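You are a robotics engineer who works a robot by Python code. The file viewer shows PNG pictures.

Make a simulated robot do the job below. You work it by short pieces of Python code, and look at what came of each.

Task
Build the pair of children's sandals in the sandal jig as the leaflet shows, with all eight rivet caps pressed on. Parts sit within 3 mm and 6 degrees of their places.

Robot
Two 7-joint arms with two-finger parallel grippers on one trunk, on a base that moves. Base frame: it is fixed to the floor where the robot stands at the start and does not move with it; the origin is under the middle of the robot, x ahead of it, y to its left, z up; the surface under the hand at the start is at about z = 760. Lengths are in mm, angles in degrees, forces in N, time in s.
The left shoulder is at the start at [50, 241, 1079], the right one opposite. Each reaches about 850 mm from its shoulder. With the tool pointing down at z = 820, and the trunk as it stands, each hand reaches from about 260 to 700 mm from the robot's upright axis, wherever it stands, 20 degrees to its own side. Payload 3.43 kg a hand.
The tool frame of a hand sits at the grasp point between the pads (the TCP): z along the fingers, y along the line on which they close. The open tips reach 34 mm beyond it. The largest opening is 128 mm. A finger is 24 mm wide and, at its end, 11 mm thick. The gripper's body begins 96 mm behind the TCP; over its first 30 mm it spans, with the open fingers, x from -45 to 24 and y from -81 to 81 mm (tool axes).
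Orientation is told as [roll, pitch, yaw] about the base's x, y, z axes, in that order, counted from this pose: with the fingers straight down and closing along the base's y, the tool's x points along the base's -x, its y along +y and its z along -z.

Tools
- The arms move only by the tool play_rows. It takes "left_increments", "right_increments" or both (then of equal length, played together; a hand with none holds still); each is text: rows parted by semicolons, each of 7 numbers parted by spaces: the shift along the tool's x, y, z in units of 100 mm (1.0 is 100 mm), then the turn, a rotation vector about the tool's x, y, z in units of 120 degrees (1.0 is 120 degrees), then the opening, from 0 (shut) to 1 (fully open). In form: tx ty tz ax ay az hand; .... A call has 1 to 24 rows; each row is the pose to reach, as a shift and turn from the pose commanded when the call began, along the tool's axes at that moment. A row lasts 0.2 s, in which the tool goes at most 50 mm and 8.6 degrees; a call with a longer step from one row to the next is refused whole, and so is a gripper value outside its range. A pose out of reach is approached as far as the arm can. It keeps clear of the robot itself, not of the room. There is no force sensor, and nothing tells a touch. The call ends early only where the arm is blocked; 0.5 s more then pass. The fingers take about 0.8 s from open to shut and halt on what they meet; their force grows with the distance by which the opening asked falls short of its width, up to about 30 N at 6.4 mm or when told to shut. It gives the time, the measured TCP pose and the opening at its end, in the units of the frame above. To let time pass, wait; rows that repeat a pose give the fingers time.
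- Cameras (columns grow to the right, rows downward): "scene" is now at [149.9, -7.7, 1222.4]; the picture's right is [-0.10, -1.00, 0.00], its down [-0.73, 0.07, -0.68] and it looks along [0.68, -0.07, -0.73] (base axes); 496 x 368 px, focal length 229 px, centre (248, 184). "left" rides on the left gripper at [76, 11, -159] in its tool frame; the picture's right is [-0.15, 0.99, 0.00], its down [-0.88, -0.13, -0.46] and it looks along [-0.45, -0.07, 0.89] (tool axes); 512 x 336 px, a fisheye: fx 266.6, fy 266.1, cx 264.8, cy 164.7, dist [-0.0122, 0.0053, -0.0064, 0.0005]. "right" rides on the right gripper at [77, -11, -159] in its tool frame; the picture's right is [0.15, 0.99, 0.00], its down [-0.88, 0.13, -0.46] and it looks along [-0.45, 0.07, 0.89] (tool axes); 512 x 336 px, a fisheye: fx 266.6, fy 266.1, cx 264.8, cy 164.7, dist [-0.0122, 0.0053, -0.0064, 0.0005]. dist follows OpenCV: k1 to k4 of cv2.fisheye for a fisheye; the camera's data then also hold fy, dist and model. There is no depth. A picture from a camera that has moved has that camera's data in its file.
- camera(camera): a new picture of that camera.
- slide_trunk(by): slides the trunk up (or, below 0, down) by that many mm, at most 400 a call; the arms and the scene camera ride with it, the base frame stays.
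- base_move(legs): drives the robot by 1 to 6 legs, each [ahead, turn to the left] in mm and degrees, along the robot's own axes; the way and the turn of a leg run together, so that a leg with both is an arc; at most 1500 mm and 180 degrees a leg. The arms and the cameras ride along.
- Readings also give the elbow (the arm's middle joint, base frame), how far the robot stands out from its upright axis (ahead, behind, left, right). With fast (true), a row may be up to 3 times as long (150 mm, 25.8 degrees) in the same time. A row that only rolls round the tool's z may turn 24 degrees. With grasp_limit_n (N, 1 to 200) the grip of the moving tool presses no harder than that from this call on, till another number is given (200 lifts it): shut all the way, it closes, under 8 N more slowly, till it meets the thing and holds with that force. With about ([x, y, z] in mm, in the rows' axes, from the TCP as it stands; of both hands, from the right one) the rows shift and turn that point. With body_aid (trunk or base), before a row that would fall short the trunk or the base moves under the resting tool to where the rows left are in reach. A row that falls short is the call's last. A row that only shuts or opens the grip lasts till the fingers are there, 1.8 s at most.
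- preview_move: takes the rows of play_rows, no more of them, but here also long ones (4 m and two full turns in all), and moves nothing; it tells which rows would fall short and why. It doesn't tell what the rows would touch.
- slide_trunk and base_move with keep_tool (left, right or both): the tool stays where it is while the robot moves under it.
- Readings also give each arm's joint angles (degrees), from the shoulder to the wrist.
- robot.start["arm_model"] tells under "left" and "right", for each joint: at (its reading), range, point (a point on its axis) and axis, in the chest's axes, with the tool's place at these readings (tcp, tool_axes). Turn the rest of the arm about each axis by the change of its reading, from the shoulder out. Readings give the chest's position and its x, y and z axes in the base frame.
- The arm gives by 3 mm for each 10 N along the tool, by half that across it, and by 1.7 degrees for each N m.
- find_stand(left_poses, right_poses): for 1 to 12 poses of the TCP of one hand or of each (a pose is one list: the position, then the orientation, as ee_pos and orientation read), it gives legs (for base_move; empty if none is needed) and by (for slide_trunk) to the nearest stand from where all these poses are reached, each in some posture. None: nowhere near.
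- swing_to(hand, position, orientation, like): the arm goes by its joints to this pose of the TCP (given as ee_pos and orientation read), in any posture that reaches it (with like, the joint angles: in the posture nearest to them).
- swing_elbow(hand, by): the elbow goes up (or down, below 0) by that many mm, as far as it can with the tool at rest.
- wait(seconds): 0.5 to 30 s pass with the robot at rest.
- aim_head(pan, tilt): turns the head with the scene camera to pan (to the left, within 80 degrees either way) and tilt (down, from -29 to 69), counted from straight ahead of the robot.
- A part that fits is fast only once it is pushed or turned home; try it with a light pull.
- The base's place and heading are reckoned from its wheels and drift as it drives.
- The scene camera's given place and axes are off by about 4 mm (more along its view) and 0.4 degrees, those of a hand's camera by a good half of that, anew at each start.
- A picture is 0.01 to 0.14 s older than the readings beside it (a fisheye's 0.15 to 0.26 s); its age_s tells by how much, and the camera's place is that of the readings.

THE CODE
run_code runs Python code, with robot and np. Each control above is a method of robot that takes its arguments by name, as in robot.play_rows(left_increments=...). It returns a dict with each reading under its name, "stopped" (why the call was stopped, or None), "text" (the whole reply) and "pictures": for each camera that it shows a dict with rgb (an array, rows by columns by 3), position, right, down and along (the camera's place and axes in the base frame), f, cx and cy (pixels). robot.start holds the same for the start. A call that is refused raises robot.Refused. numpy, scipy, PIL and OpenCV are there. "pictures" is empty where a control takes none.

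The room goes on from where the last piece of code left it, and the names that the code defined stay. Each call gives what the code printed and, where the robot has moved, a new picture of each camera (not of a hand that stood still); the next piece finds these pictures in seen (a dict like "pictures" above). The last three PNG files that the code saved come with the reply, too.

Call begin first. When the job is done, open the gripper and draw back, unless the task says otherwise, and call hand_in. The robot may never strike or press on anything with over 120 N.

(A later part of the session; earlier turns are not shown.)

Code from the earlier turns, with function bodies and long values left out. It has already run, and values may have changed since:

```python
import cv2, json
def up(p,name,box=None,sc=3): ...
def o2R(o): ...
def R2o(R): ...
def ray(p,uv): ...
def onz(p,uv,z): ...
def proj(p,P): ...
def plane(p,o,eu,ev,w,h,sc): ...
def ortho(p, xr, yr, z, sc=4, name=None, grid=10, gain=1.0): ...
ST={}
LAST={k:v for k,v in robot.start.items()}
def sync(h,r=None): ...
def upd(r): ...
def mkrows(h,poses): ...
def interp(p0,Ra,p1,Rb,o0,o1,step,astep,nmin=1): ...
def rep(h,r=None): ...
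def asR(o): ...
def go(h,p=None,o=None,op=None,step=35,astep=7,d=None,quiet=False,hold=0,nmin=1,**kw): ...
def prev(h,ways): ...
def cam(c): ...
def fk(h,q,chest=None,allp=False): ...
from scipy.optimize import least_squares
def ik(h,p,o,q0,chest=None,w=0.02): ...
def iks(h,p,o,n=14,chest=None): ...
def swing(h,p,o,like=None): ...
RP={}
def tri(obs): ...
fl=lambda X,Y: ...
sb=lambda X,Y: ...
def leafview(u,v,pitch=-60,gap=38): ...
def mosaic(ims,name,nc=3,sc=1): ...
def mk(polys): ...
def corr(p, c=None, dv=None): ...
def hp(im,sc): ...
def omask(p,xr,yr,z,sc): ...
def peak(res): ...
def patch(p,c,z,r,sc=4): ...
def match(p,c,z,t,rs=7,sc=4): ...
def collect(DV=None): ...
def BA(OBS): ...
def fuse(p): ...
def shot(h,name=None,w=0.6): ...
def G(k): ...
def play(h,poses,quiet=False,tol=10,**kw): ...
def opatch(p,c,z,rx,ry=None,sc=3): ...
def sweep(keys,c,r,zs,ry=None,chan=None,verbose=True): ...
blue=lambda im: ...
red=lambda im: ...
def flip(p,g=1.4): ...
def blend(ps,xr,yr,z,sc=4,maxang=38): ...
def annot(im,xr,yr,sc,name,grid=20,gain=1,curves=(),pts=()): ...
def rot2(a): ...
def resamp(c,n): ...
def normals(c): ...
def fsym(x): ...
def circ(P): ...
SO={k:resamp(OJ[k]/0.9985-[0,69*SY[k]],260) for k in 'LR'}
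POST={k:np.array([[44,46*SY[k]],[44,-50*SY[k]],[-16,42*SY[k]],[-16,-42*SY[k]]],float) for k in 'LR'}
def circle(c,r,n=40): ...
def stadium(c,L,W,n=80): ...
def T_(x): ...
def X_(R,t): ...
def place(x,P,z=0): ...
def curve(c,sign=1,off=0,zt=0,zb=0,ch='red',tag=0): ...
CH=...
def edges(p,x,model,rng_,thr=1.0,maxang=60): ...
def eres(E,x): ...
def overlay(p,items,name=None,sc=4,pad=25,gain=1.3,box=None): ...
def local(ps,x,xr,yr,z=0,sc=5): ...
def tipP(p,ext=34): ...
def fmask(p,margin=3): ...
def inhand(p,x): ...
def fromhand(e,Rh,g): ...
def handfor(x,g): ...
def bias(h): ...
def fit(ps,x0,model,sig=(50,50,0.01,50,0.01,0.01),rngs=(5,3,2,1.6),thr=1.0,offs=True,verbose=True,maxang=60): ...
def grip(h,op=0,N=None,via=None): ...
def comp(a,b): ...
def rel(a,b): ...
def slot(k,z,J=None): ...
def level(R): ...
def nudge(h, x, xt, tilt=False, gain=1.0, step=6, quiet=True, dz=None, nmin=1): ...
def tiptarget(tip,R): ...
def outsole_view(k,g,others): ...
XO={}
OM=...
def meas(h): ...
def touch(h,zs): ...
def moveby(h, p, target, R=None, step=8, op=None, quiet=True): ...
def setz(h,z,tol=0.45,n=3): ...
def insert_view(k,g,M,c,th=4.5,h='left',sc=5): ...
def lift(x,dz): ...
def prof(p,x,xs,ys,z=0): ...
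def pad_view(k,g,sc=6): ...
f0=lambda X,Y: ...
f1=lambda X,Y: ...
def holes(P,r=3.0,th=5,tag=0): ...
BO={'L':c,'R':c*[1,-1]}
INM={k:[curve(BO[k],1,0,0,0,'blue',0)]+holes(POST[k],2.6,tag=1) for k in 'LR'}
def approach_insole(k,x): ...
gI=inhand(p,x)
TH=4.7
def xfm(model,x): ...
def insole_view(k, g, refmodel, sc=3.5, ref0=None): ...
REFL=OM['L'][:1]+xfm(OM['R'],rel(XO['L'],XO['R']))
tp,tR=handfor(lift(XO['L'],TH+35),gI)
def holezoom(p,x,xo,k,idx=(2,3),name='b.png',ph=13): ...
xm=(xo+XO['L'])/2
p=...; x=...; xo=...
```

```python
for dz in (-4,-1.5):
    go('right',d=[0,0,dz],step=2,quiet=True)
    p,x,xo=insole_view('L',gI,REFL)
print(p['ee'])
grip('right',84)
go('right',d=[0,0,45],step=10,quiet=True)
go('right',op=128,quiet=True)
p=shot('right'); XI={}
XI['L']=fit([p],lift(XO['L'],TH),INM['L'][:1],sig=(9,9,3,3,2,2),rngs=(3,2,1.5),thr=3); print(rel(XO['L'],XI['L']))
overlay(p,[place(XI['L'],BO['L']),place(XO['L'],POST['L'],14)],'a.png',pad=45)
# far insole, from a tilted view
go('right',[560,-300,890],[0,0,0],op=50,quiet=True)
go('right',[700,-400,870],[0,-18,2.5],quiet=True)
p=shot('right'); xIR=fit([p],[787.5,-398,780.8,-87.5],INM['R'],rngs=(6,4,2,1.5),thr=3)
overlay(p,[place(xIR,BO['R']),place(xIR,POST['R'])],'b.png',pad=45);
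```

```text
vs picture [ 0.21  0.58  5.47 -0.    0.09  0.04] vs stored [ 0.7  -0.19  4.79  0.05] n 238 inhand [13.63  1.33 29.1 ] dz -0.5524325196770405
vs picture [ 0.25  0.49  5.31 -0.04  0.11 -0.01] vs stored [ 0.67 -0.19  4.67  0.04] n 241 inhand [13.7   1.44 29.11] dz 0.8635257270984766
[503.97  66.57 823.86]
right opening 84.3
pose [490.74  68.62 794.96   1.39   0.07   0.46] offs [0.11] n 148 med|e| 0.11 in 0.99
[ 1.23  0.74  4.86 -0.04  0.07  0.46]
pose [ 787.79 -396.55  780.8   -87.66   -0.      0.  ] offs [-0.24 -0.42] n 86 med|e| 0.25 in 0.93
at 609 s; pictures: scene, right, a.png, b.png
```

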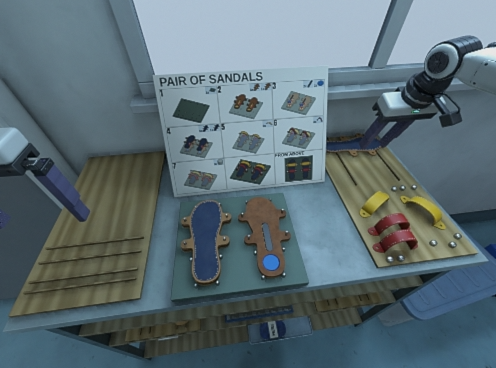

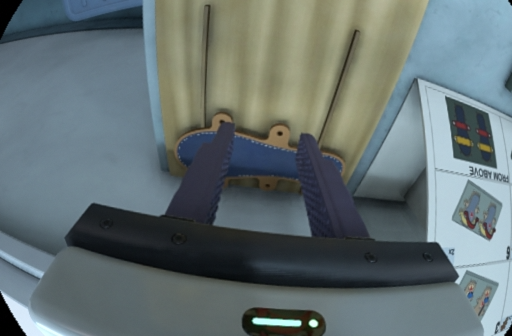

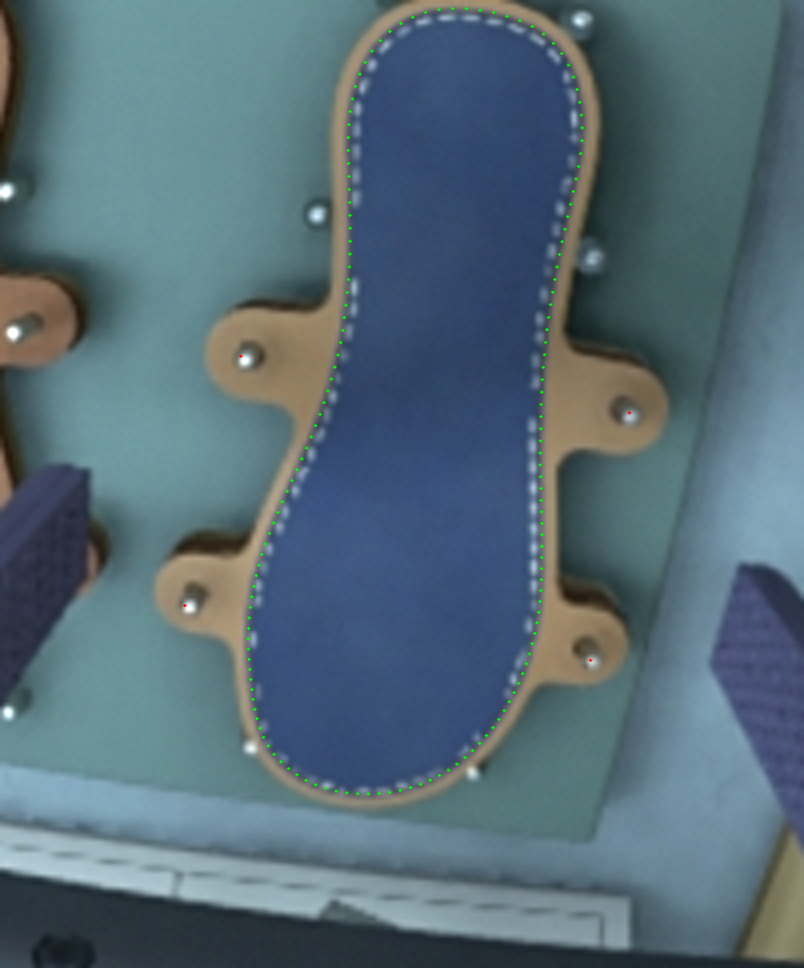

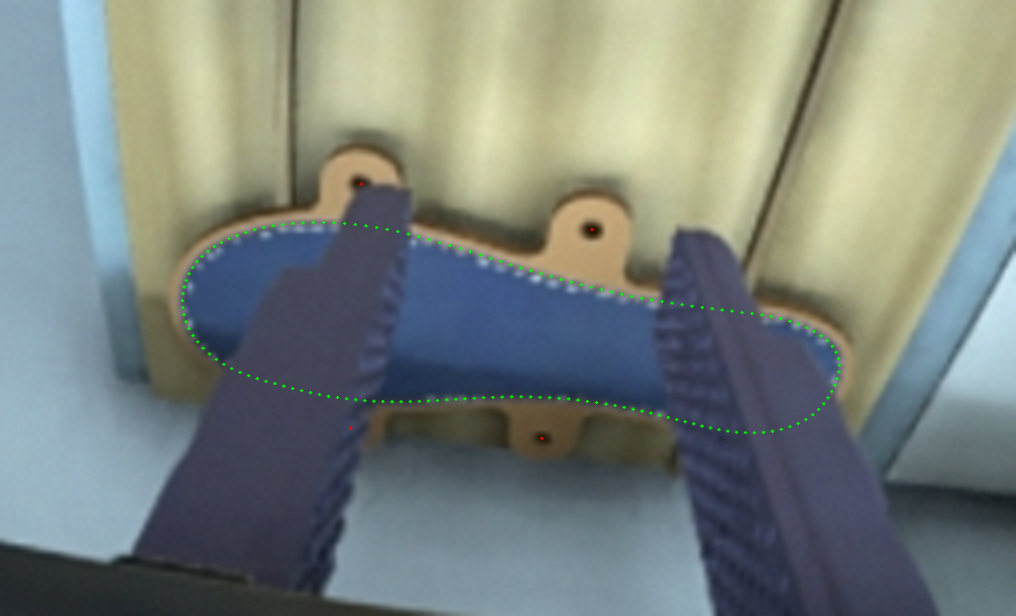

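```python
Rg=o2R([0,-15,xIR[3]+90])
tip=place(xIR,[[-16,-46.5]])[0]; tip[2]=774.3; print(tip)
prev('right',[(tiptarget(tip+[0,0,25],Rg),Rg),(tiptarget(tip,Rg),Rg)])
go('right',tiptarget(tip+[-3,0,22],Rg),Rg,op=36,step=12)
p=shot('right'); xIR=fit([p],xIR,INM['R'],rngs=(3,2,1.5),thr=3)
tip=place(xIR,[[-16,-46.5]])[0]; tip[2]=774.3
moveby('right',p,tiptarget(tip,Rg),step=5)
p=shot('right'); xIR=fit([p],xIR,INM['R'],rngs=(3,2,1.5),thr=3); print(tipP(p).mean(0),tip,p['ee']-ST['right']['p'])
overlay(p,[place(xIR,BO['R']),place(xIR,POST['R']),tipP(p)],'a.png',pad=35);
```

```text
[ 740.68 -382.46  774.3 ]
every row is in reach
right pos [ 728.2 -384.2  828.3] ori [0.0, -14.9, 2.2] open 35.9 err [-0.68 -1.38 -0.84] J [86.6, 39.7, -93.3, 50.7, 88.9, -69.5, 9.5] elb [370.5, -423.5, 1089.9]
pose [ 786.9  -397.23  780.8   -87.74   -0.     -0.  ] offs [-0.01 -0.33] n 114 med|e| 0.20 in 0.96
pose [ 786.25 -396.56  780.8   -87.62   -0.     -0.  ] offs [ 0.05 -0.22] n 113 med|e| 0.19 in 0.98
[ 738.78 -382.67  774.34] [ 739.81 -383.07  774.3 ] [-1.06 -0.97 -0.48]
at 614 s; pictures: scene, right, a.png
```

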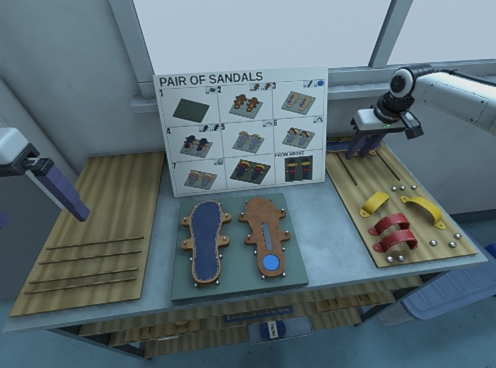

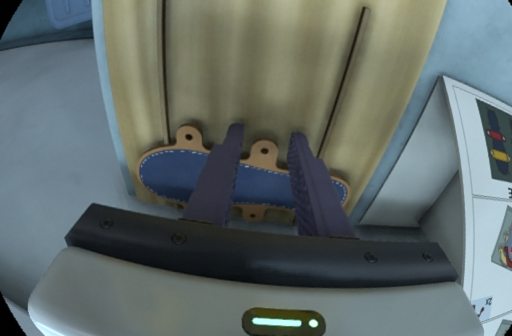

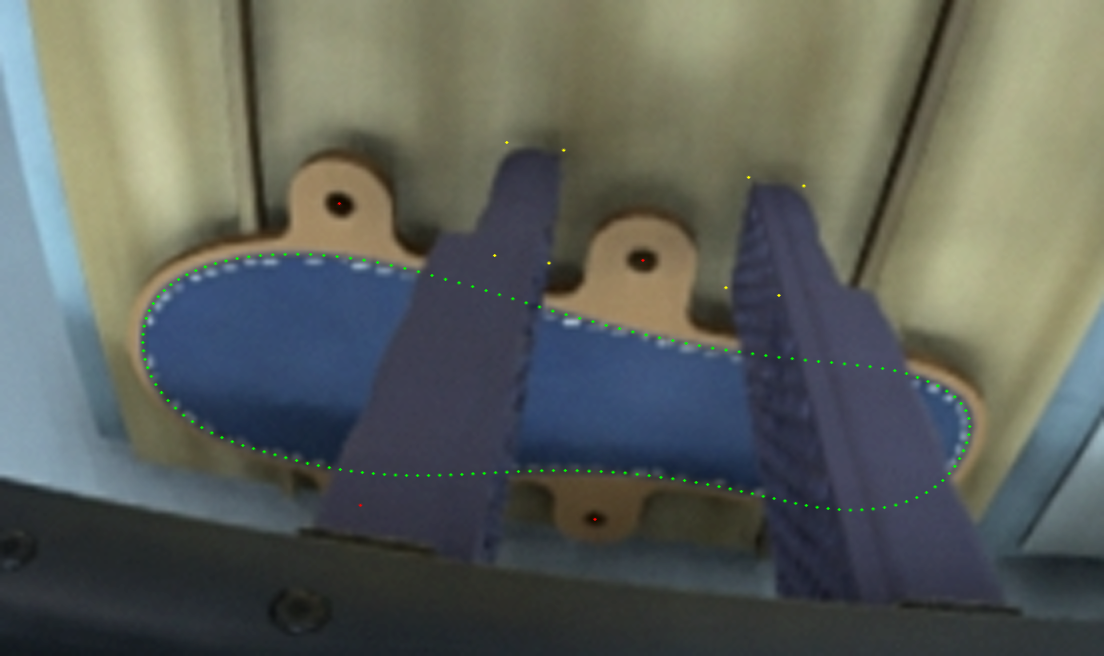

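```python
go('right',d=[1,0,0],quiet=True)
grip('right',0,12)
dvec=np.r_[rot2(2.3)@[-108,0],0.5]
go('right',d=dvec,step=9)
grip('right',36)
go('right',d=[0,0,45],step=12,quiet=True)
xIR=xIR+np.r_[dvec[:2],0,0,0,0]
go('right',[665,-410,870],[0,0,0],op=84,quiet=True)
p=shot('right'); xIR=fit([p],xIR,INM['R'],rngs=(6,4,2,1.5),thr=3)
p,xIR=approach_insole('R',xIR)
```

```text
right opening 20.7
right pos [ 624.2 -387.7  806.3] ori [0.0, -14.9, 2.2] open 20.7 err [ 0.   -1.33 -1.88] J [83.8, 60.7, -93.3, 86.4, 81.0, -67.6, 25.6] elb [288.0, -501.2, 1084.7]
right opening 35.5
pose [ 679.16 -401.    780.8   -87.73   -0.     -0.  ] offs [ 0.22 -0.38] n 178 med|e| 0.23 in 0.98
pose [ 681.42 -400.67  780.8   -87.67   -0.      0.  ] offs [0.31 0.18] n 180 med|e| 0.11 in 1.00
z 810.6472068956213
pose [ 679.68 -400.41  780.58  -87.67   -0.      0.  ] offs [0.27 0.19] n 177 med|e| 0.11 in 0.99
[13.75 -1.26 30.04]
at 630 s; pictures: scene, right, a.png
```

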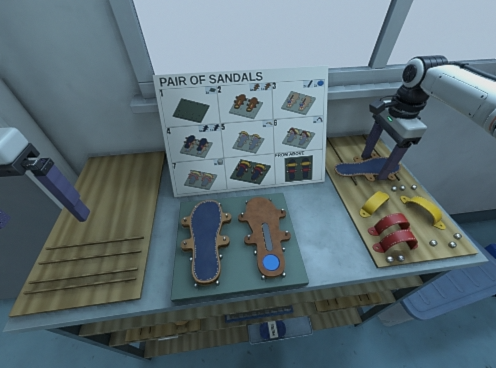

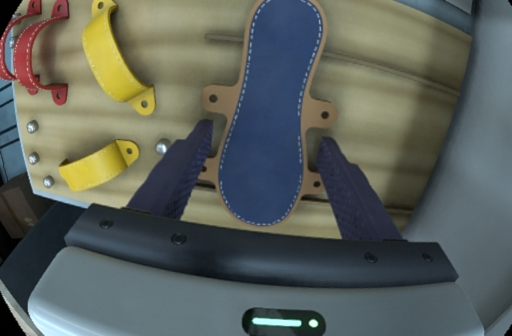

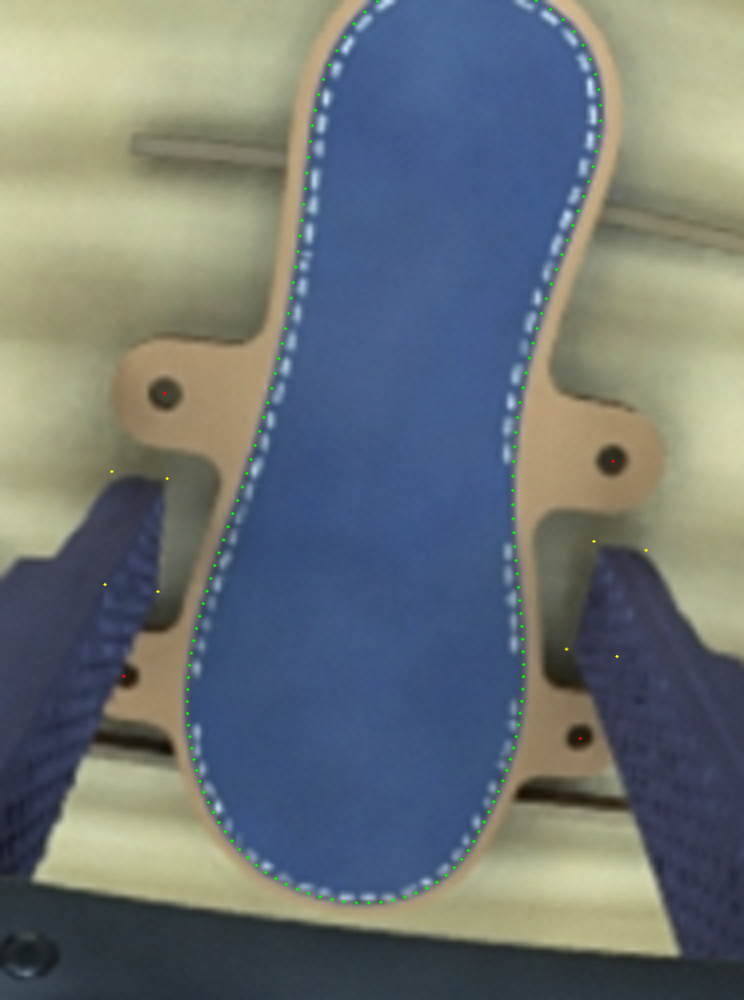

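```python
grip('right',0,20)
p=shot('right'); x=fit([p],xIR,INM['R'],sig=(9,9,1,3,1,1),rngs=(3,2,1.5),thr=3); g0=inhand(p,x); print(g0[1])
go('right',d=[0,0,15],step=5,quiet=True)
go('right',d=[0,0,58],step=15,quiet=True)
p=shot('right'); x=fit([p],fromhand(p['ee'],o2R(p['eo']),g0),INM['R'],sig=(9,9,2,3,3,3),rngs=(4,3,2,1.5),thr=3); gI=inhand(p,x); print(gI[1],LAST['right_opening'])
assert 68<LAST['right_opening']<74
go('right',[540,-400,885],quiet=True)
tp,tR=handfor(lift(XO['R'],TH+35),gI)
go('right',[tp[0],-185,885],level(tR),quiet=True)
go('right',[tp[0],-185,870],quiet=True)
p=shot('right'); xh=fromhand(p['ee'],o2R(p['eo']),gI); q=dict(p,occl=[place(xh,SO['R'])])
a=fit([q],XO['R'],OM['R'],sig=(9,9,.4,1,.01,.01),rngs=(3,2,1.5)); b=fit([q],XI['L'],INM['L'][:1],sig=(9,9,.4,1,.01,.01),rngs=(3,2,1.5),thr=3); print(rel(a,b),rel(XO['R'],lift(XO['L'],TH)))
XI['L']=lift(XO['L'],TH)+[0.4,0.3,0,0,0,0]
REFR=OM['R'][:1]+xfm([dict(INM['L'][0],tag=1)],rel(XO['R'],XI['L']))
go('right',[tp[0],tp[1],875],quiet=True)
go('right',tp,step=10,quiet=True)
p,x,xo=insole_view('R',gI,REFR)
nudge('right',x,lift((xo+XO['R'])/2,TH+20),tilt=True)
p,x,xo=insole_view('R',gI,REFR)
nudge('right',x,lift((xo+XO['R'])/2,TH+15.5),gain=0.7,step=3)
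p,x,xo=insole_view('R',gI,REFR); holezoom(p,x,xo,'R',ph=14)
```

```text
right opening 70.8
pose [ 679.75 -400.33  780.47  -87.54   -0.3     0.12] offs [0.32 0.24] n 164 med|e| 0.11 in 1.00
[13.92 -1.37 30.16]
pose [ 681.75 -400.    853.58  -87.52   -0.25   -0.96] offs [0.28 0.62] n 146 med|e| 0.10 in 1.00
[13.89 -1.02 30.36] 70.8
pose [490.56 -68.09 789.91   1.68  -0.    -0.  ] offs [0.31] n 278 med|e| 0.27 in 0.81
pose [488.72  66.62 795.24   2.07   0.07   0.46] offs [-0.8] n 106 med|e| 0.33 in 0.89
[  2.12 134.71   5.34   0.38   0.07   0.46] [  1.58 136.44   4.7   -0.18   0.     0.  ]
vs picture [ 0.69  0.44 39.1   0.05 -0.18 -1.97] vs stored [-0.11 -1.08 38.89 -0.03] n 127 inhand [14.34 -1.42 30.37] dz -0.6125169246083715
vs picture [ 0.78  0.3  24.69 -0.1   0.24 -0.48] vs stored [ 0.81 -0.53 24.58 -0.14] n 114 inhand [14.12 -1.42 30.34] dz -0.558157967457646
vs picture [ 0.27  0.69 19.43 -0.12  0.1  -0.66] vs stored [ 0.47  0.32 19.35 -0.13] n 116 inhand [13.98 -1.43 30.33] dz -1.3701942836198668
at 646 s; pictures: scene, right, a.png, b.png
```

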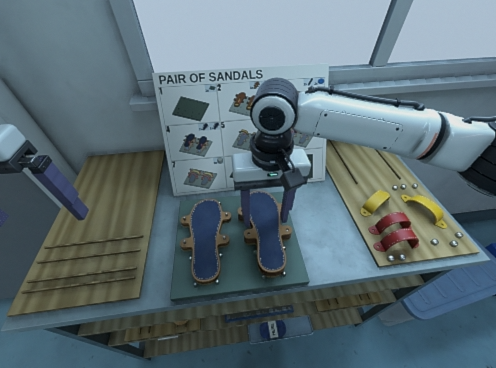

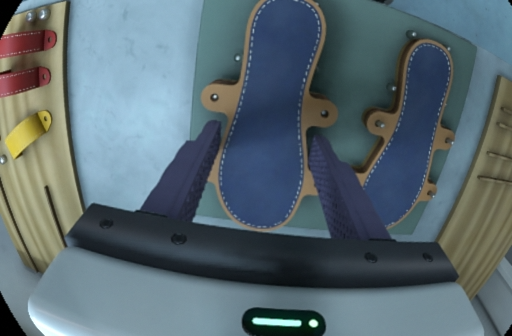

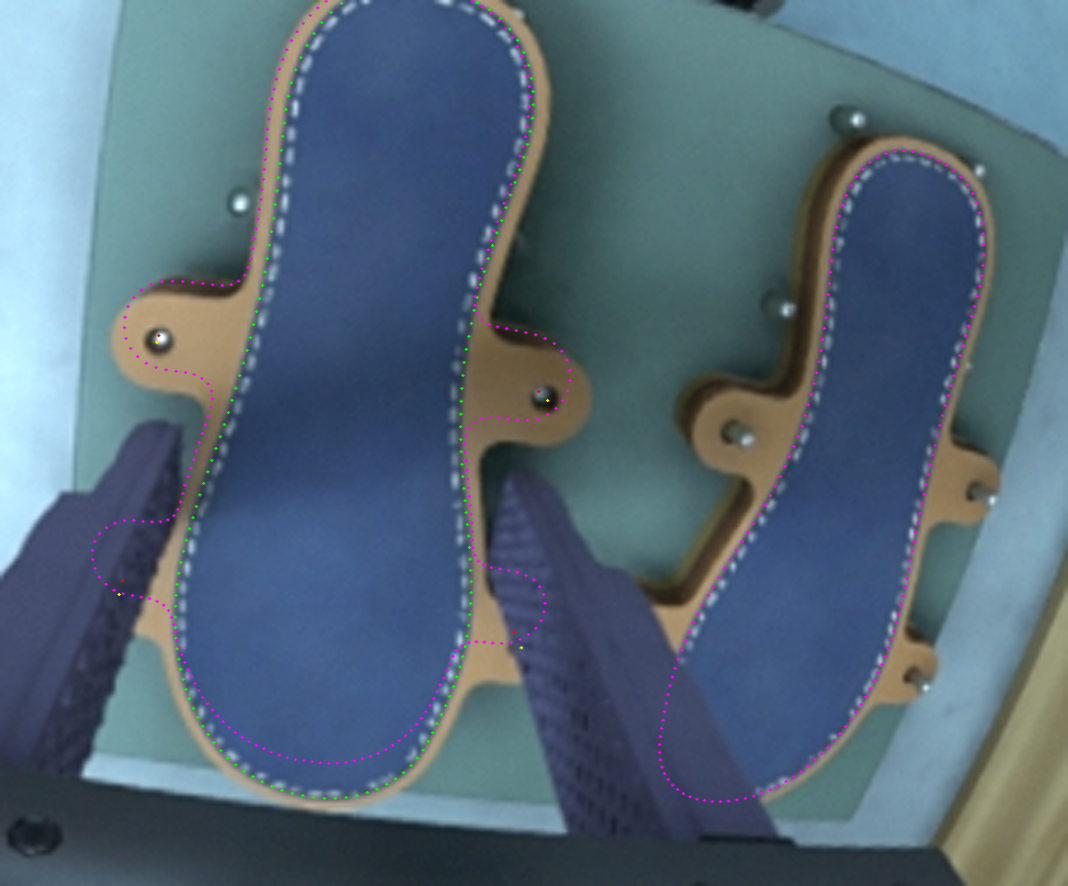

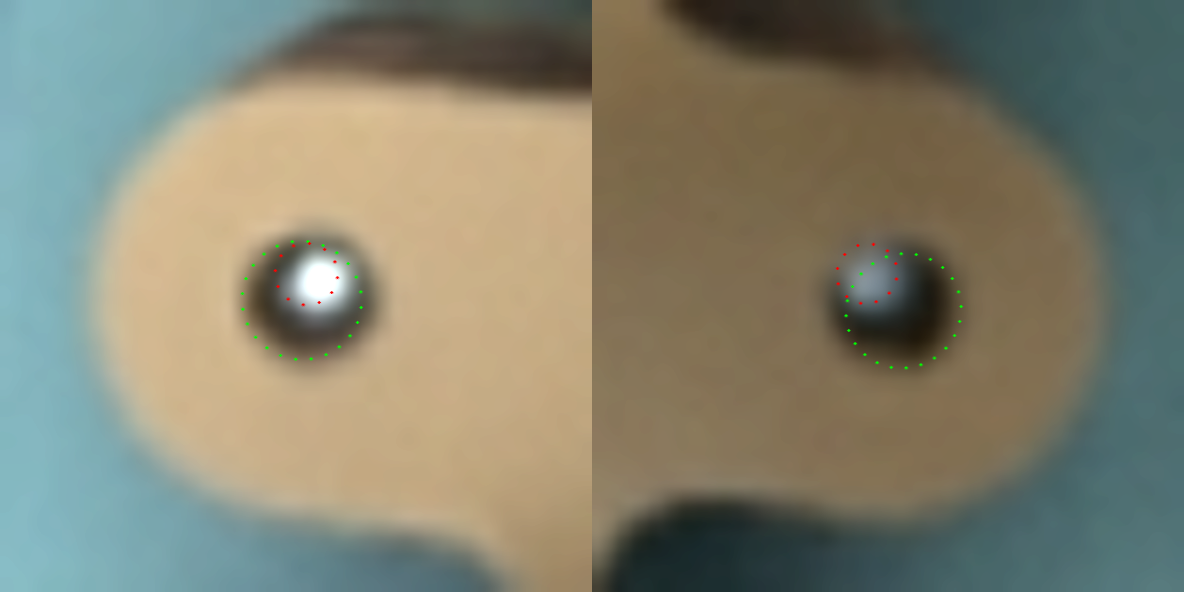

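```python
for d in ([0,-0.3,-4.5],[0,0,-5]):
    go('right',d=d,step=2,quiet=True)
    p,x,xo=insole_view('R',gI,REFR)
holezoom(p,x,xo,'R',ph=14)
```

```text
vs picture [ 0.22 -0.08 16.06 -0.1   0.19 -0.88] vs stored [ 0.31 -1.06 15.98 -0.15] n 117 inhand [14.19 -1.64 30.38] dz -0.15814640429266547
vs picture [ 0.2  -0.59 10.94 -0.26  0.08 -1.36] vs stored [ 0.24 -0.31 10.86 -0.23] n 115 inhand [13.68 -0.88 30.34] dz -0.3408766720873473
at 649 s; pictures: scene, right, a.png, b.png
```

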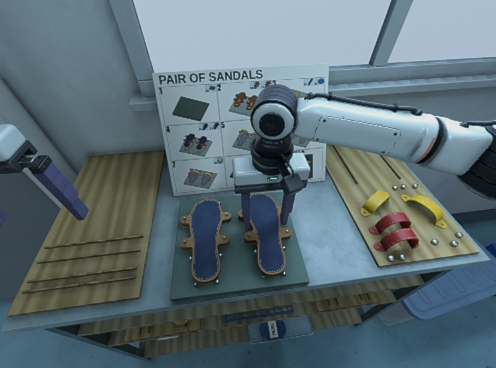

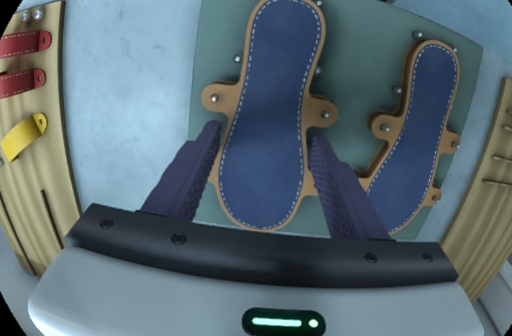

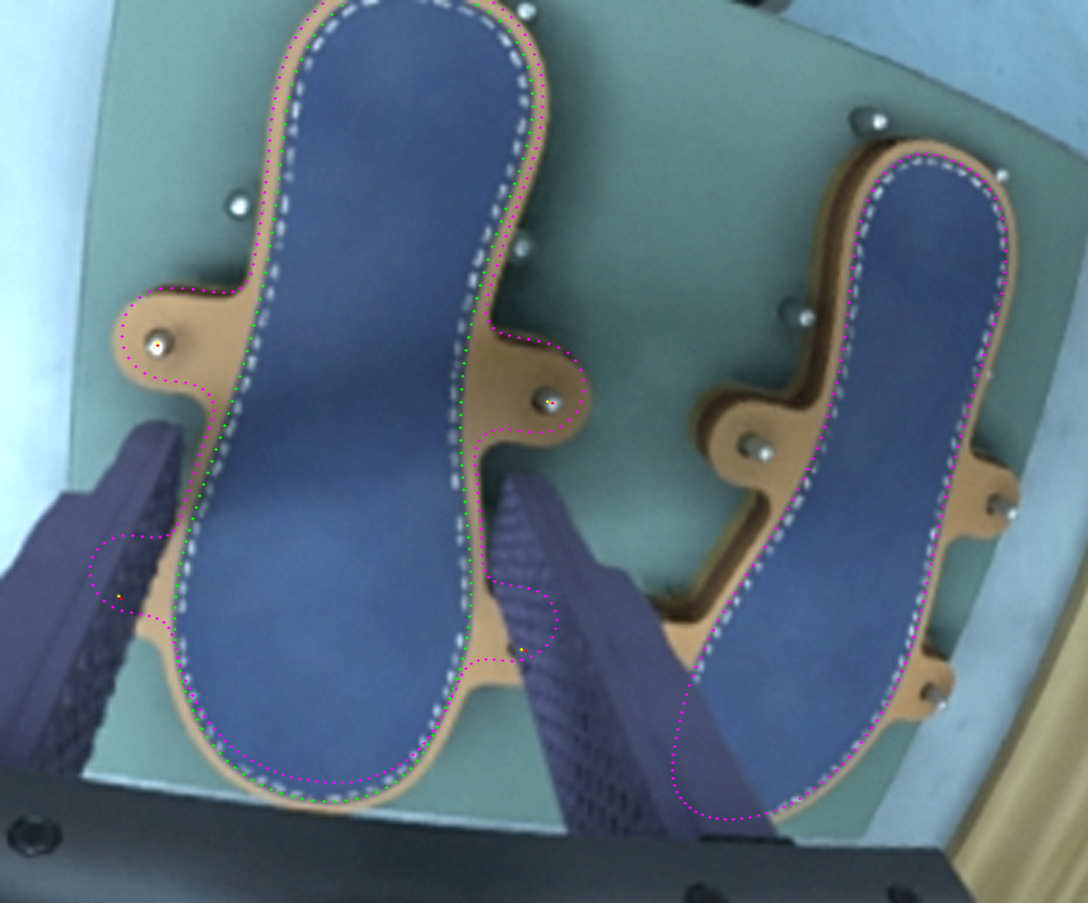

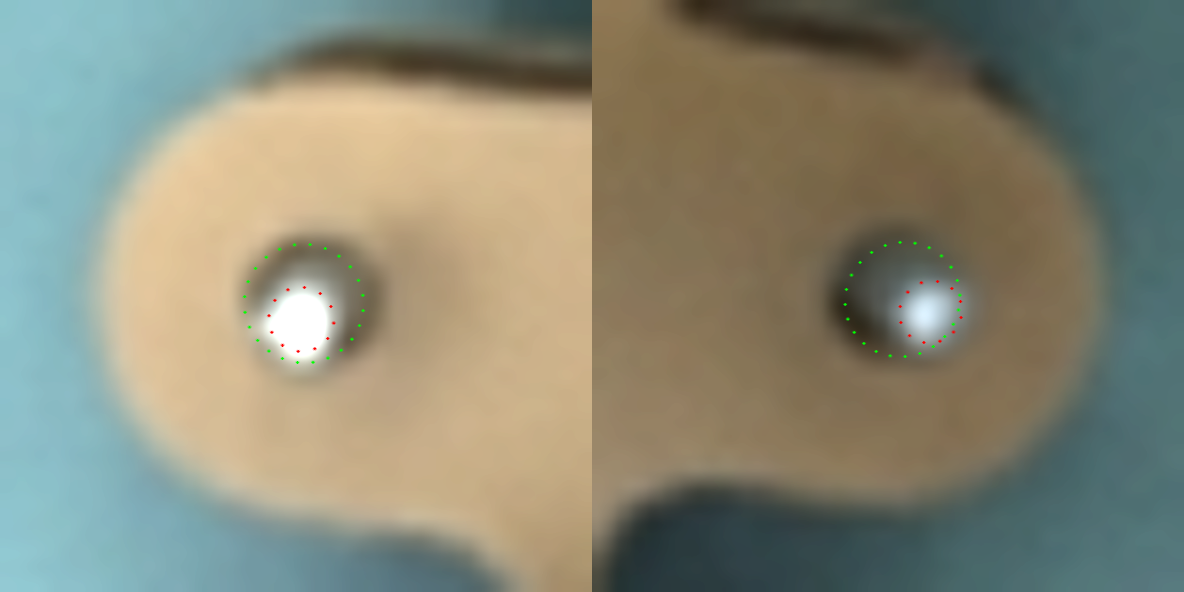

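```python
for dz in (-4.5,-2):
    go('right',d=[0,0,dz],step=2,quiet=True)
    p,x,xo=insole_view('R',gI,REFR)
print(p['ee'])
grip('right',84)
go('right',d=[0,0,45],step=10,quiet=True)
go('right',op=128,quiet=True)
V=[([505,-68,865],[0,0,0]),([505,66,865],[0,0,0]),([490,66,865],[0,0,90]),([490,-40,865],[0,0,90]),([490,-70,865],[0,0,-80]),([490,30,865],[0,0,-80])]
for i,(pp,oo) in enumerate(V):
    go('right',pp,oo,quiet=True); shot('right','is%d'%i)
PS=[G('is%d'%i) for i in range(6)]
for k in 'LR':
    XI[k]=fit(PS,lift(XO[k],TH),INM[k][:1],sig=(9,9,3,3,2,2),rngs=(3,2,1.5),thr=3,maxang=42); print(rel(XO[k],XI[k]))
mosaic([overlay(PS[i],[place(XI[k],POST[k],9)],pad=70,sc=3.5) for k,i in (('R',0),('L',1))],'a.png',nc=2)
go('right',[500,-300,900],[0,0,0],quiet=True)
V=[([500,-380,885],[0,0,0]),([580,-400,885],[0,0,0]),([520,-470,885],[0,0,0]),([520,-400,885],[0,0,90]),([500,-400,885],[0,0,-80])]
for i,(pp,oo) in enumerate(V):
    go('right',pp,oo,quiet=True); shot('right','st%d'%i)
PT=[G('st%d'%i) for i in range(5)]
im=blend(PT,(390,625),(-530,-285),772,5,maxang=30)
annot(im,(390,625),(-530,-285),5,'b.png',gain=1.1);
```

```text
vs picture [ 0.58 -0.71  7.1  -0.18  0.09  0.1 ] vs stored [ 0.57 -0.64  7.04 -0.28] n 115 inhand [14.   -0.5  30.34] dz 0.2973226650334482
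vs picture [ 0.29 -0.48  5.85 -0.31 -0.01  0.2 ] vs stored [ 0.68 -0.39  5.81 -0.36] n 114 inhand [13.55 -1.01 30.27] dz 1.04914583451
[506.93 -67.58 825.75]
right opening 83.7
pose [490.62  67.37 795.7    1.48   0.13   0.03] offs [0.13] n 632 med|e| 0.32 in 0.78
[ 1.07 -0.51  5.6   0.05  0.13  0.03]
pose [492.29 -68.91 793.31   1.2    1.52  -0.33] offs [0.33] n 625 med|e| 0.25 in 0.88
[ 0.5  -0.35  3.21 -0.4   1.52 -0.33]
at 690 s; pictures: scene, right, a.png, b.png
```

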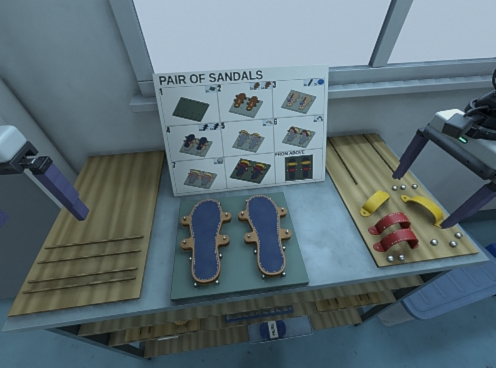

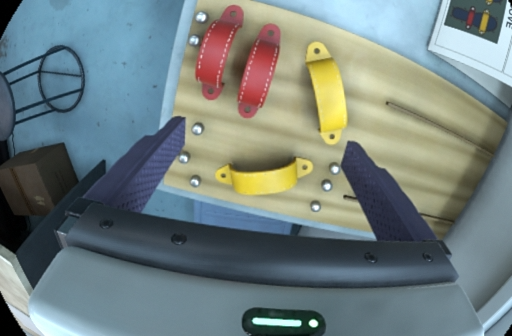

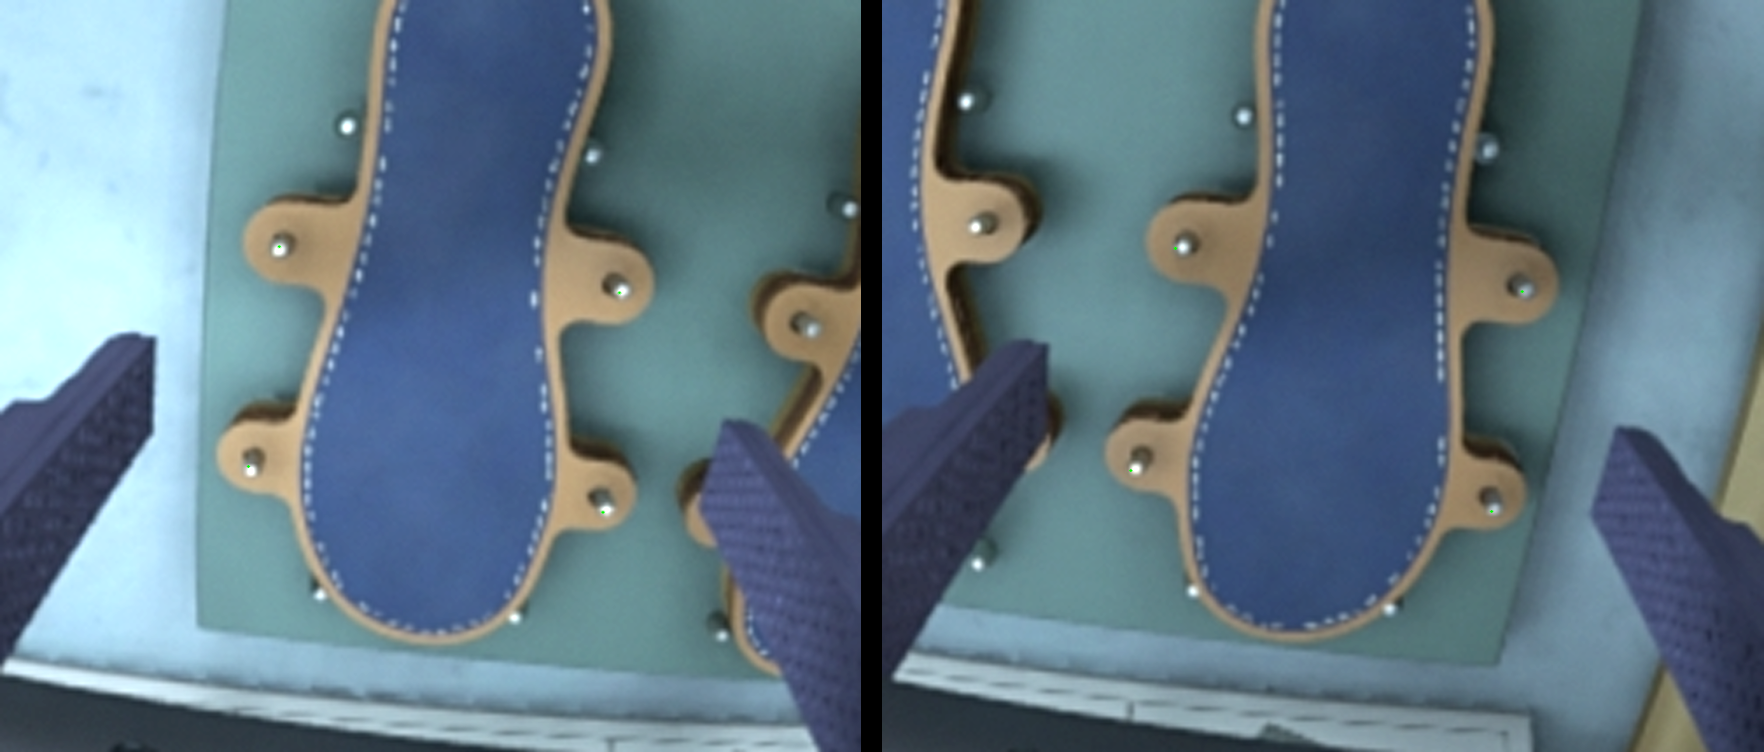

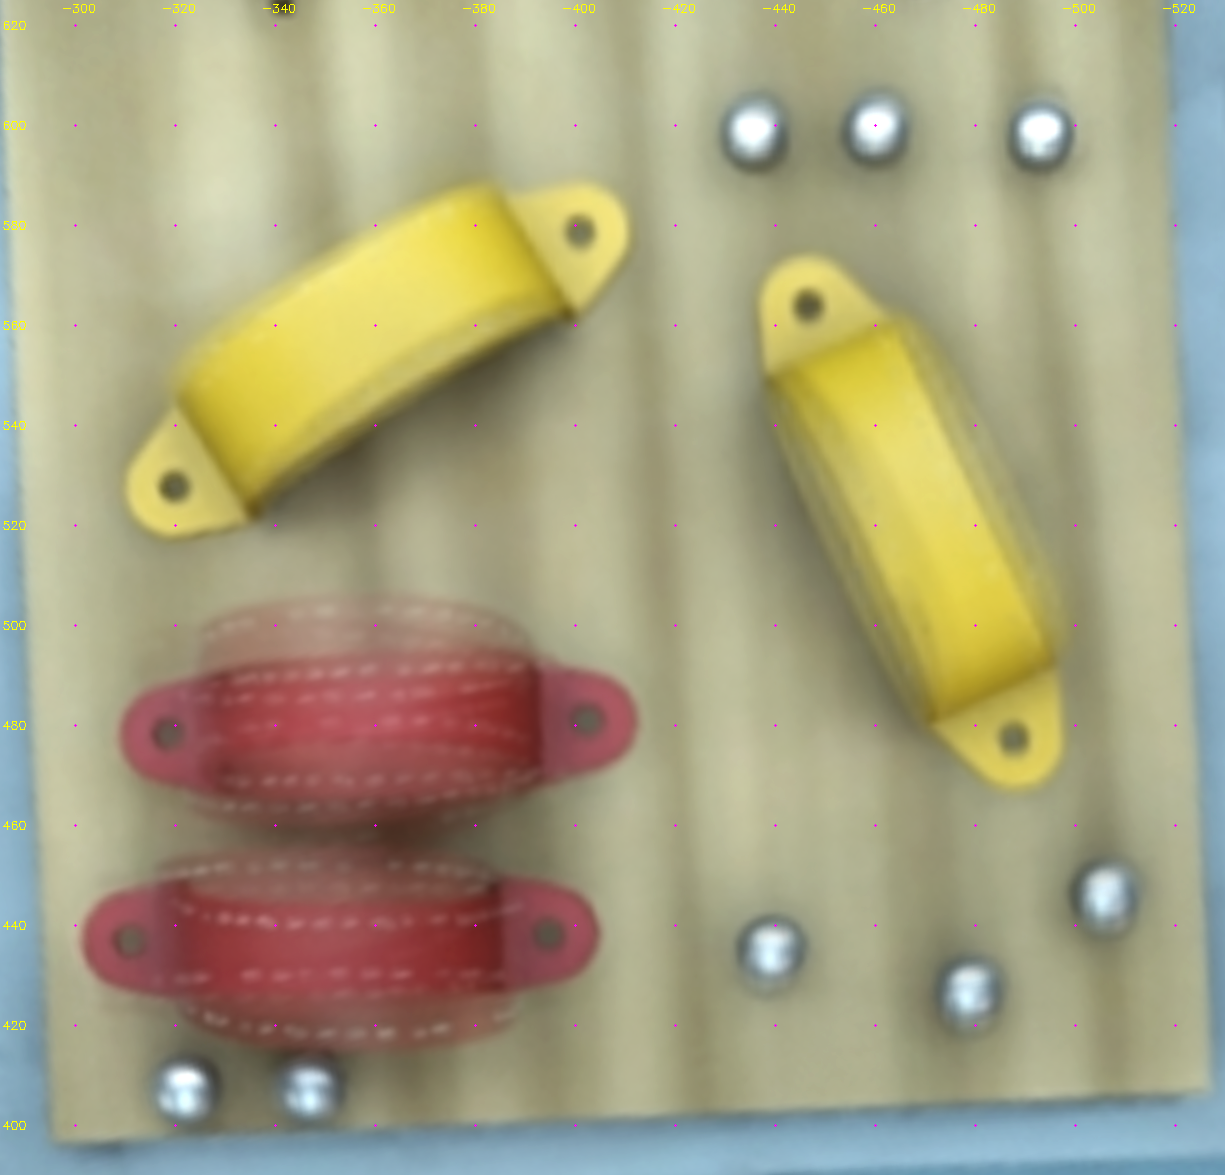

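```python
zs=np.arange(785,830,0.25)
for c in [(480,-360.5),(437.6,-353)]: sweep(PT,c,16,zs,ry=6,chan=CH['red'])
for c in [(553.3,-360.3),(520.7,-467)]: sweep(PT,c,16,zs,chan=CH['rb'])
def strapmodel(hs,W,H,ch,t=2.5,rf=10):
    a=hs-10
    ys=np.linspace(-0.8*a,0.8*a,24); zt=H*np.sqrt(1-(ys/a)**2)
    M=[dict(P=np.c_[np.full(24,s*W/2),ys],N=np.c_[np.full(24,s*1.),np.zeros(24)],zt=zt,zb=zt-t,ch=ch,tag=0) for s in (1,-1)]
    for s in (1,-1):
        an=np.radians(np.linspace(-70,70,18)); N=np.c_[np.sin(an),s*np.cos(an)]
        M.append(dict(P=np.array([0,s*hs])+rf*N,N=N,zt=0,zb=-t,ch=ch,tag=1))
    return M
def sholes(hs,ch): return [curve(circle([0,s*hs],2.9,16),-1,0,0,0,ch,2) for s in (1,-1)]
XS={}
for nm,x0,hs,W,H,ch in (('YA',[553.3,-360.3,772,32],48,27,26,'rb'),('YB',[520.7,-467,772,-64.7],48,27,26,'rb'),('R1',[479.8,-360.5,772,1.9],42,23,42,'red'),('R2',[437.6,-352.9,772,0.9],42,23,42,'red')):
    XS[nm]=fit(PT,x0,sholes(hs,ch)+strapmodel(hs,W,H,ch)[2:],sig=(5,5,2,3,.01,.01),rngs=(2.5,2,1.5),thr=3,maxang=40)
    for HH in np.arange(H-6,H+7,2):
        M=strapmodel(hs,W,HH,ch)[:2]
        E=np.concatenate([edges(p,XS[nm],M,3,3,45) for p in PT]); e=eres(E,XS[nm]); print('  H',HH,len(e),'%.2f %.2f'%(np.median(e),np.median(np.abs(e-np.median(e)))),end=';')
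    print()
go('right',[520,-200,920],[0,-20,0],quiet=True)
go('right',[520,-66,853],[0,-52,0],quiet=True); shot('right','fi0')
go('right',[520,66,853],[0,-52,0],quiet=True); shot('right','fi1')
go('right',[520,-150,920],[0,-20,0],quiet=True)
mosaic([flip(RP['fi%d'%i],1.15)[90:,90:420] for i in (0,1)],'a.png',nc=1,sc=4.5)
rep('right')
```

```text
(480, -360.5) z 818.5 score 0.60 n 5
(437.6, -353) z 821.5 score 0.91 n 3
(553.3, -360.3) z 797.0 score 0.64 n 4
(520.7, -467) z 797.5 score 0.79 n 4
pose [ 552.78 -360.5   772.68   32.1    -0.      0.  ] offs [-0.    0.25  0.99] n 233 med|e| 0.21 in 0.92
  H 20 138 0.39 0.95;  H 22 143 0.88 0.94;  H 24 158 1.17 0.77;  H 26 190 1.46 0.67;  H 28 181 1.39 0.38;  H 30 163 1.21 0.59;  H 32 158 0.59 1.25;
pose [ 520.85 -466.97  772.94  -64.74    0.      0.  ] offs [0.   0.21 0.83] n 215 med|e| 0.30 in 0.86
  H 20 165 1.10 0.98;  H 22 193 1.28 1.14;  H 24 187 1.42 0.57;  H 26 209 1.54 0.32;  H 28 213 1.54 0.30;  H 30 194 1.37 0.41;  H 32 181 1.16 0.51;
pose [ 479.53 -360.52  772.11    1.91   -0.      0.  ] offs [ 0.   -0.68  0.6 ] n 288 med|e| 0.18 in 0.94
  H 36 199 0.49 0.86;  H 38 212 0.46 0.93;  H 40 202 0.54 1.03;  H 42 211 0.69 0.98;  H 44 214 0.71 0.87;  H 46 216 0.76 0.55;  H 48 226 0.71 0.45;
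pose [ 437.61 -352.88  772.11    0.98   -0.      0.  ] offs [-0.   -0.75  0.51] n 237 med|e| 0.17 in 0.95
  H 36 120 0.07 1.10;  H 38 119 0.15 1.09;  H 40 134 0.43 0.99;  H 42 153 0.75 1.04;  H 44 162 0.39 0.98;  H 46 160 0.59 0.69;  H 48 161 0.56 0.49;
right pos [ 519.4 -150.5  919.9] ori [0.0, -19.7, 0.2] open 127.7 err [-0.6 -0.5 -0.1] J [76.4, 40.2, -66.0, 121.1, 68.9, -103.1, 72.8] elb [363.4, -425.9, 1051.4]
at 698 s; pictures: scene, right, a.png
```

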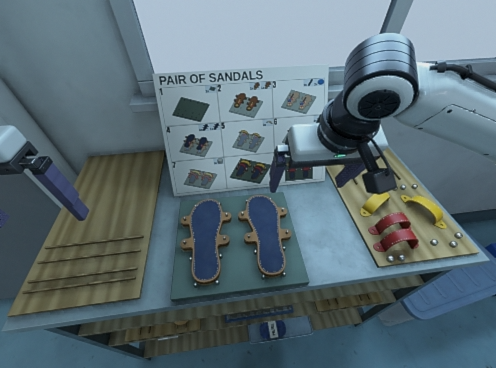

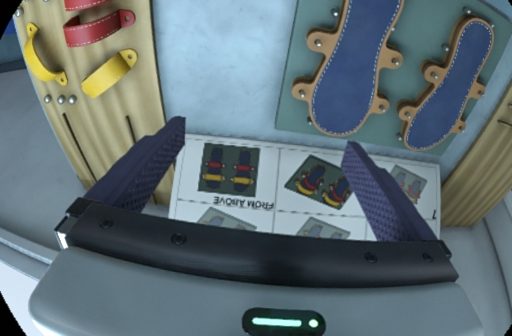

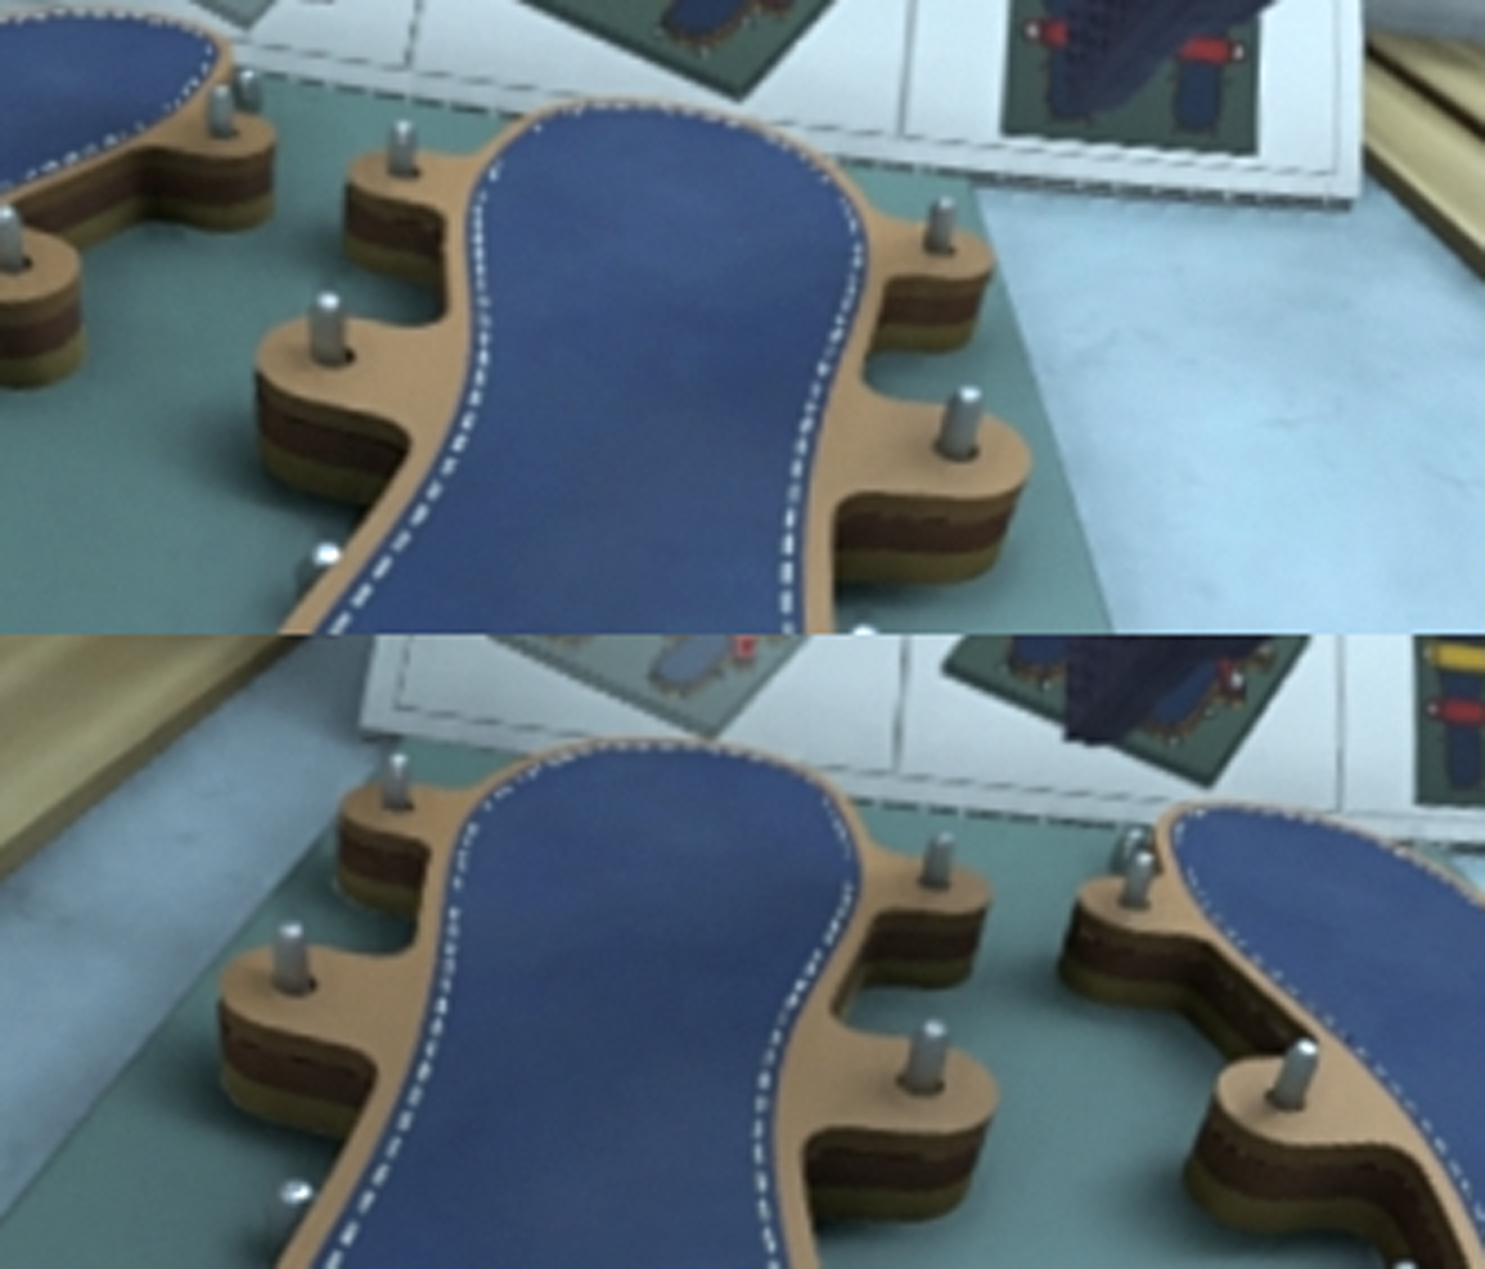

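```python
def spot(p,P,r=4,minc=25):
    c=proj(p,P)[0]; u,v=int(round(c[0])),int(round(c[1]))
    if not(r+3<u<p['rgb'].shape[1]-r-3 and r+3<v<p['rgb'].shape[0]-r-3) or fmask(p,1)[v,u]==0: return None
    g=p['rgb'][v-r-3:v+r+4,u-r-3:u+r+4,2].astype(np.float32)
    g=cv2.GaussianBlur(g,(0,0),0.8)-cv2.GaussianBlur(g,(0,0),2.5)
    a,b,s=peak(g[2:-2,2:-2].copy())
    if s<minc*0.4: return None
    return np.array([u-r-1+a,v-r-1+b])
XP={}
for k in 'LR':
    Q=[]
    for i in range(4):
        P=place(XO[k],POST[k][[i]],14)[0]
        obs=[(p,spot(p,P)) for p in PS+[G('fi0'),G('fi1')]+[G('os%d'%j) for j in range(0)]]
        obs=[o for o in obs if o[1] is not None and np.linalg.norm(o[0]['position']-P)<270]
        X,e=tri(obs); Q.append(X); print(k,i,X,len(obs),e.round(1))
    Q=np.array(Q)
    r=least_squares(lambda v:(place(v,POST[k])-Q).ravel(),[*XO[k][:2],804,XO[k][3]]); XP[k]=np.r_[r.x,0,0]; print(XP[k],r.fun.reshape(4,3).round(1).tolist())
STR={'Y':dict(hs=48,W=29,H=26.5,ch='rb'),'R':dict(hs=42,W=24,H=48.5,ch='red')}
def SM(t,hl=True):
    s=STR[t]; return strapmodel(s['hs'],s['W'],s['H'],s['ch'],rf=10.2 if t=='Y' else 9.4)+(sholes(s['hs'],s['ch']) if hl else [])
def spts(t):
    return np.concatenate([np.c_[c['P'],np.broadcast_to(c['zt'],len(c['P']))] for c in SM(t)])
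def approach_strap(nm,t,yaw,op,depth=10):
    x=XS[nm].copy(); x[2]=772.3; zc=x[2]+STR[t]['H']
    go('right',[x[0],x[1],890],[0,0,yaw],op=op,quiet=True)
    go('right',[x[0],x[1],zc+34+8],step=12,quiet=True)
    p=shot('right'); x=fit([p],x,SM(t),sig=(5,5,.5,3,.01,.01),rngs=(2.5,2,1.5),thr=3)
    yw=x[3]+90*np.round((yaw-x[3])/90)
    moveby('right',p,[x[0],x[1],zc+34-depth],[0,0,yw],step=5)
    p=shot('right'); x=fit([p],x,SM(t),sig=(5,5,.5,3,.01,.01),rngs=(2.5,2,1.5),thr=3); print(inhand(p,x)[1],p['eo'])
    overlay(p,[place(x,spts(t)),tipP(p)],'a.png',sc=5)
    return p,x
go('right',[540,-300,900],[0,0,60],quiet=True)
p,x=approach_strap('YA','Y',122.1,44)
```

```text
L 0 [533.2  114.93 803.13] 4 [0.6 0.4 0.7 0.4]
L 1 [535.53  18.97 802.92] 7 [0.7 0.4 0.5 0.7 1.  1.1 0.4]
L 2 [473.33 109.57 802.53] 5 [0.7 0.3 0.9 0.4 0.4]
L 3 [475.23  25.64 803.  ] 8 [0.3 1.  0.5 0.5 0.8 1.2 0.7 0.2]
[490.3   67.95 802.89   1.33   0.     0.  ] [[0.0, 0.0, -0.2], [-0.1, 0.0, -0.0], [0.0, 0.0, 0.4], [0.1, -0.0, -0.1]]
R 0 [ 537.59 -113.34  802.88] 4 [0.1 0.4 0.5 0.3]
R 1 [534.88 -17.79 803.26] 7 [0.6 0.4 0.1 0.8 1.1 0.7 0. ]
R 2 [ 477.59 -111.09  802.87] 4 [0.1 0.3 0.4 0.1]
R 3 [475.21 -27.3  803.35] 8 [0.5 1.  0.4 0.3 0.8 1.2 0.5 0.1]
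[492.35 -68.77 803.09   1.6    0.     0.  ] [[0.0, -0.2, 0.2], [0.1, 0.2, -0.2], [-0.1, -0.1, 0.2], [-0.0, 0.1, -0.3]]
pose [ 552.56 -360.5   772.14   32.17   -0.     -0.  ] offs [ 0.29 -0.2   0.87] n 102 med|e| 0.14 in 1.00
pose [ 552.57 -360.84  772.11   32.27   -0.     -0.  ] offs [ 0.29 -0.1   0.88] n 104 med|e| 0.12 in 0.99
[ 0.69  0.37 51.78] [  0.2  -0.1 122.2]
at 707 s; pictures: scene, right, a.png
```

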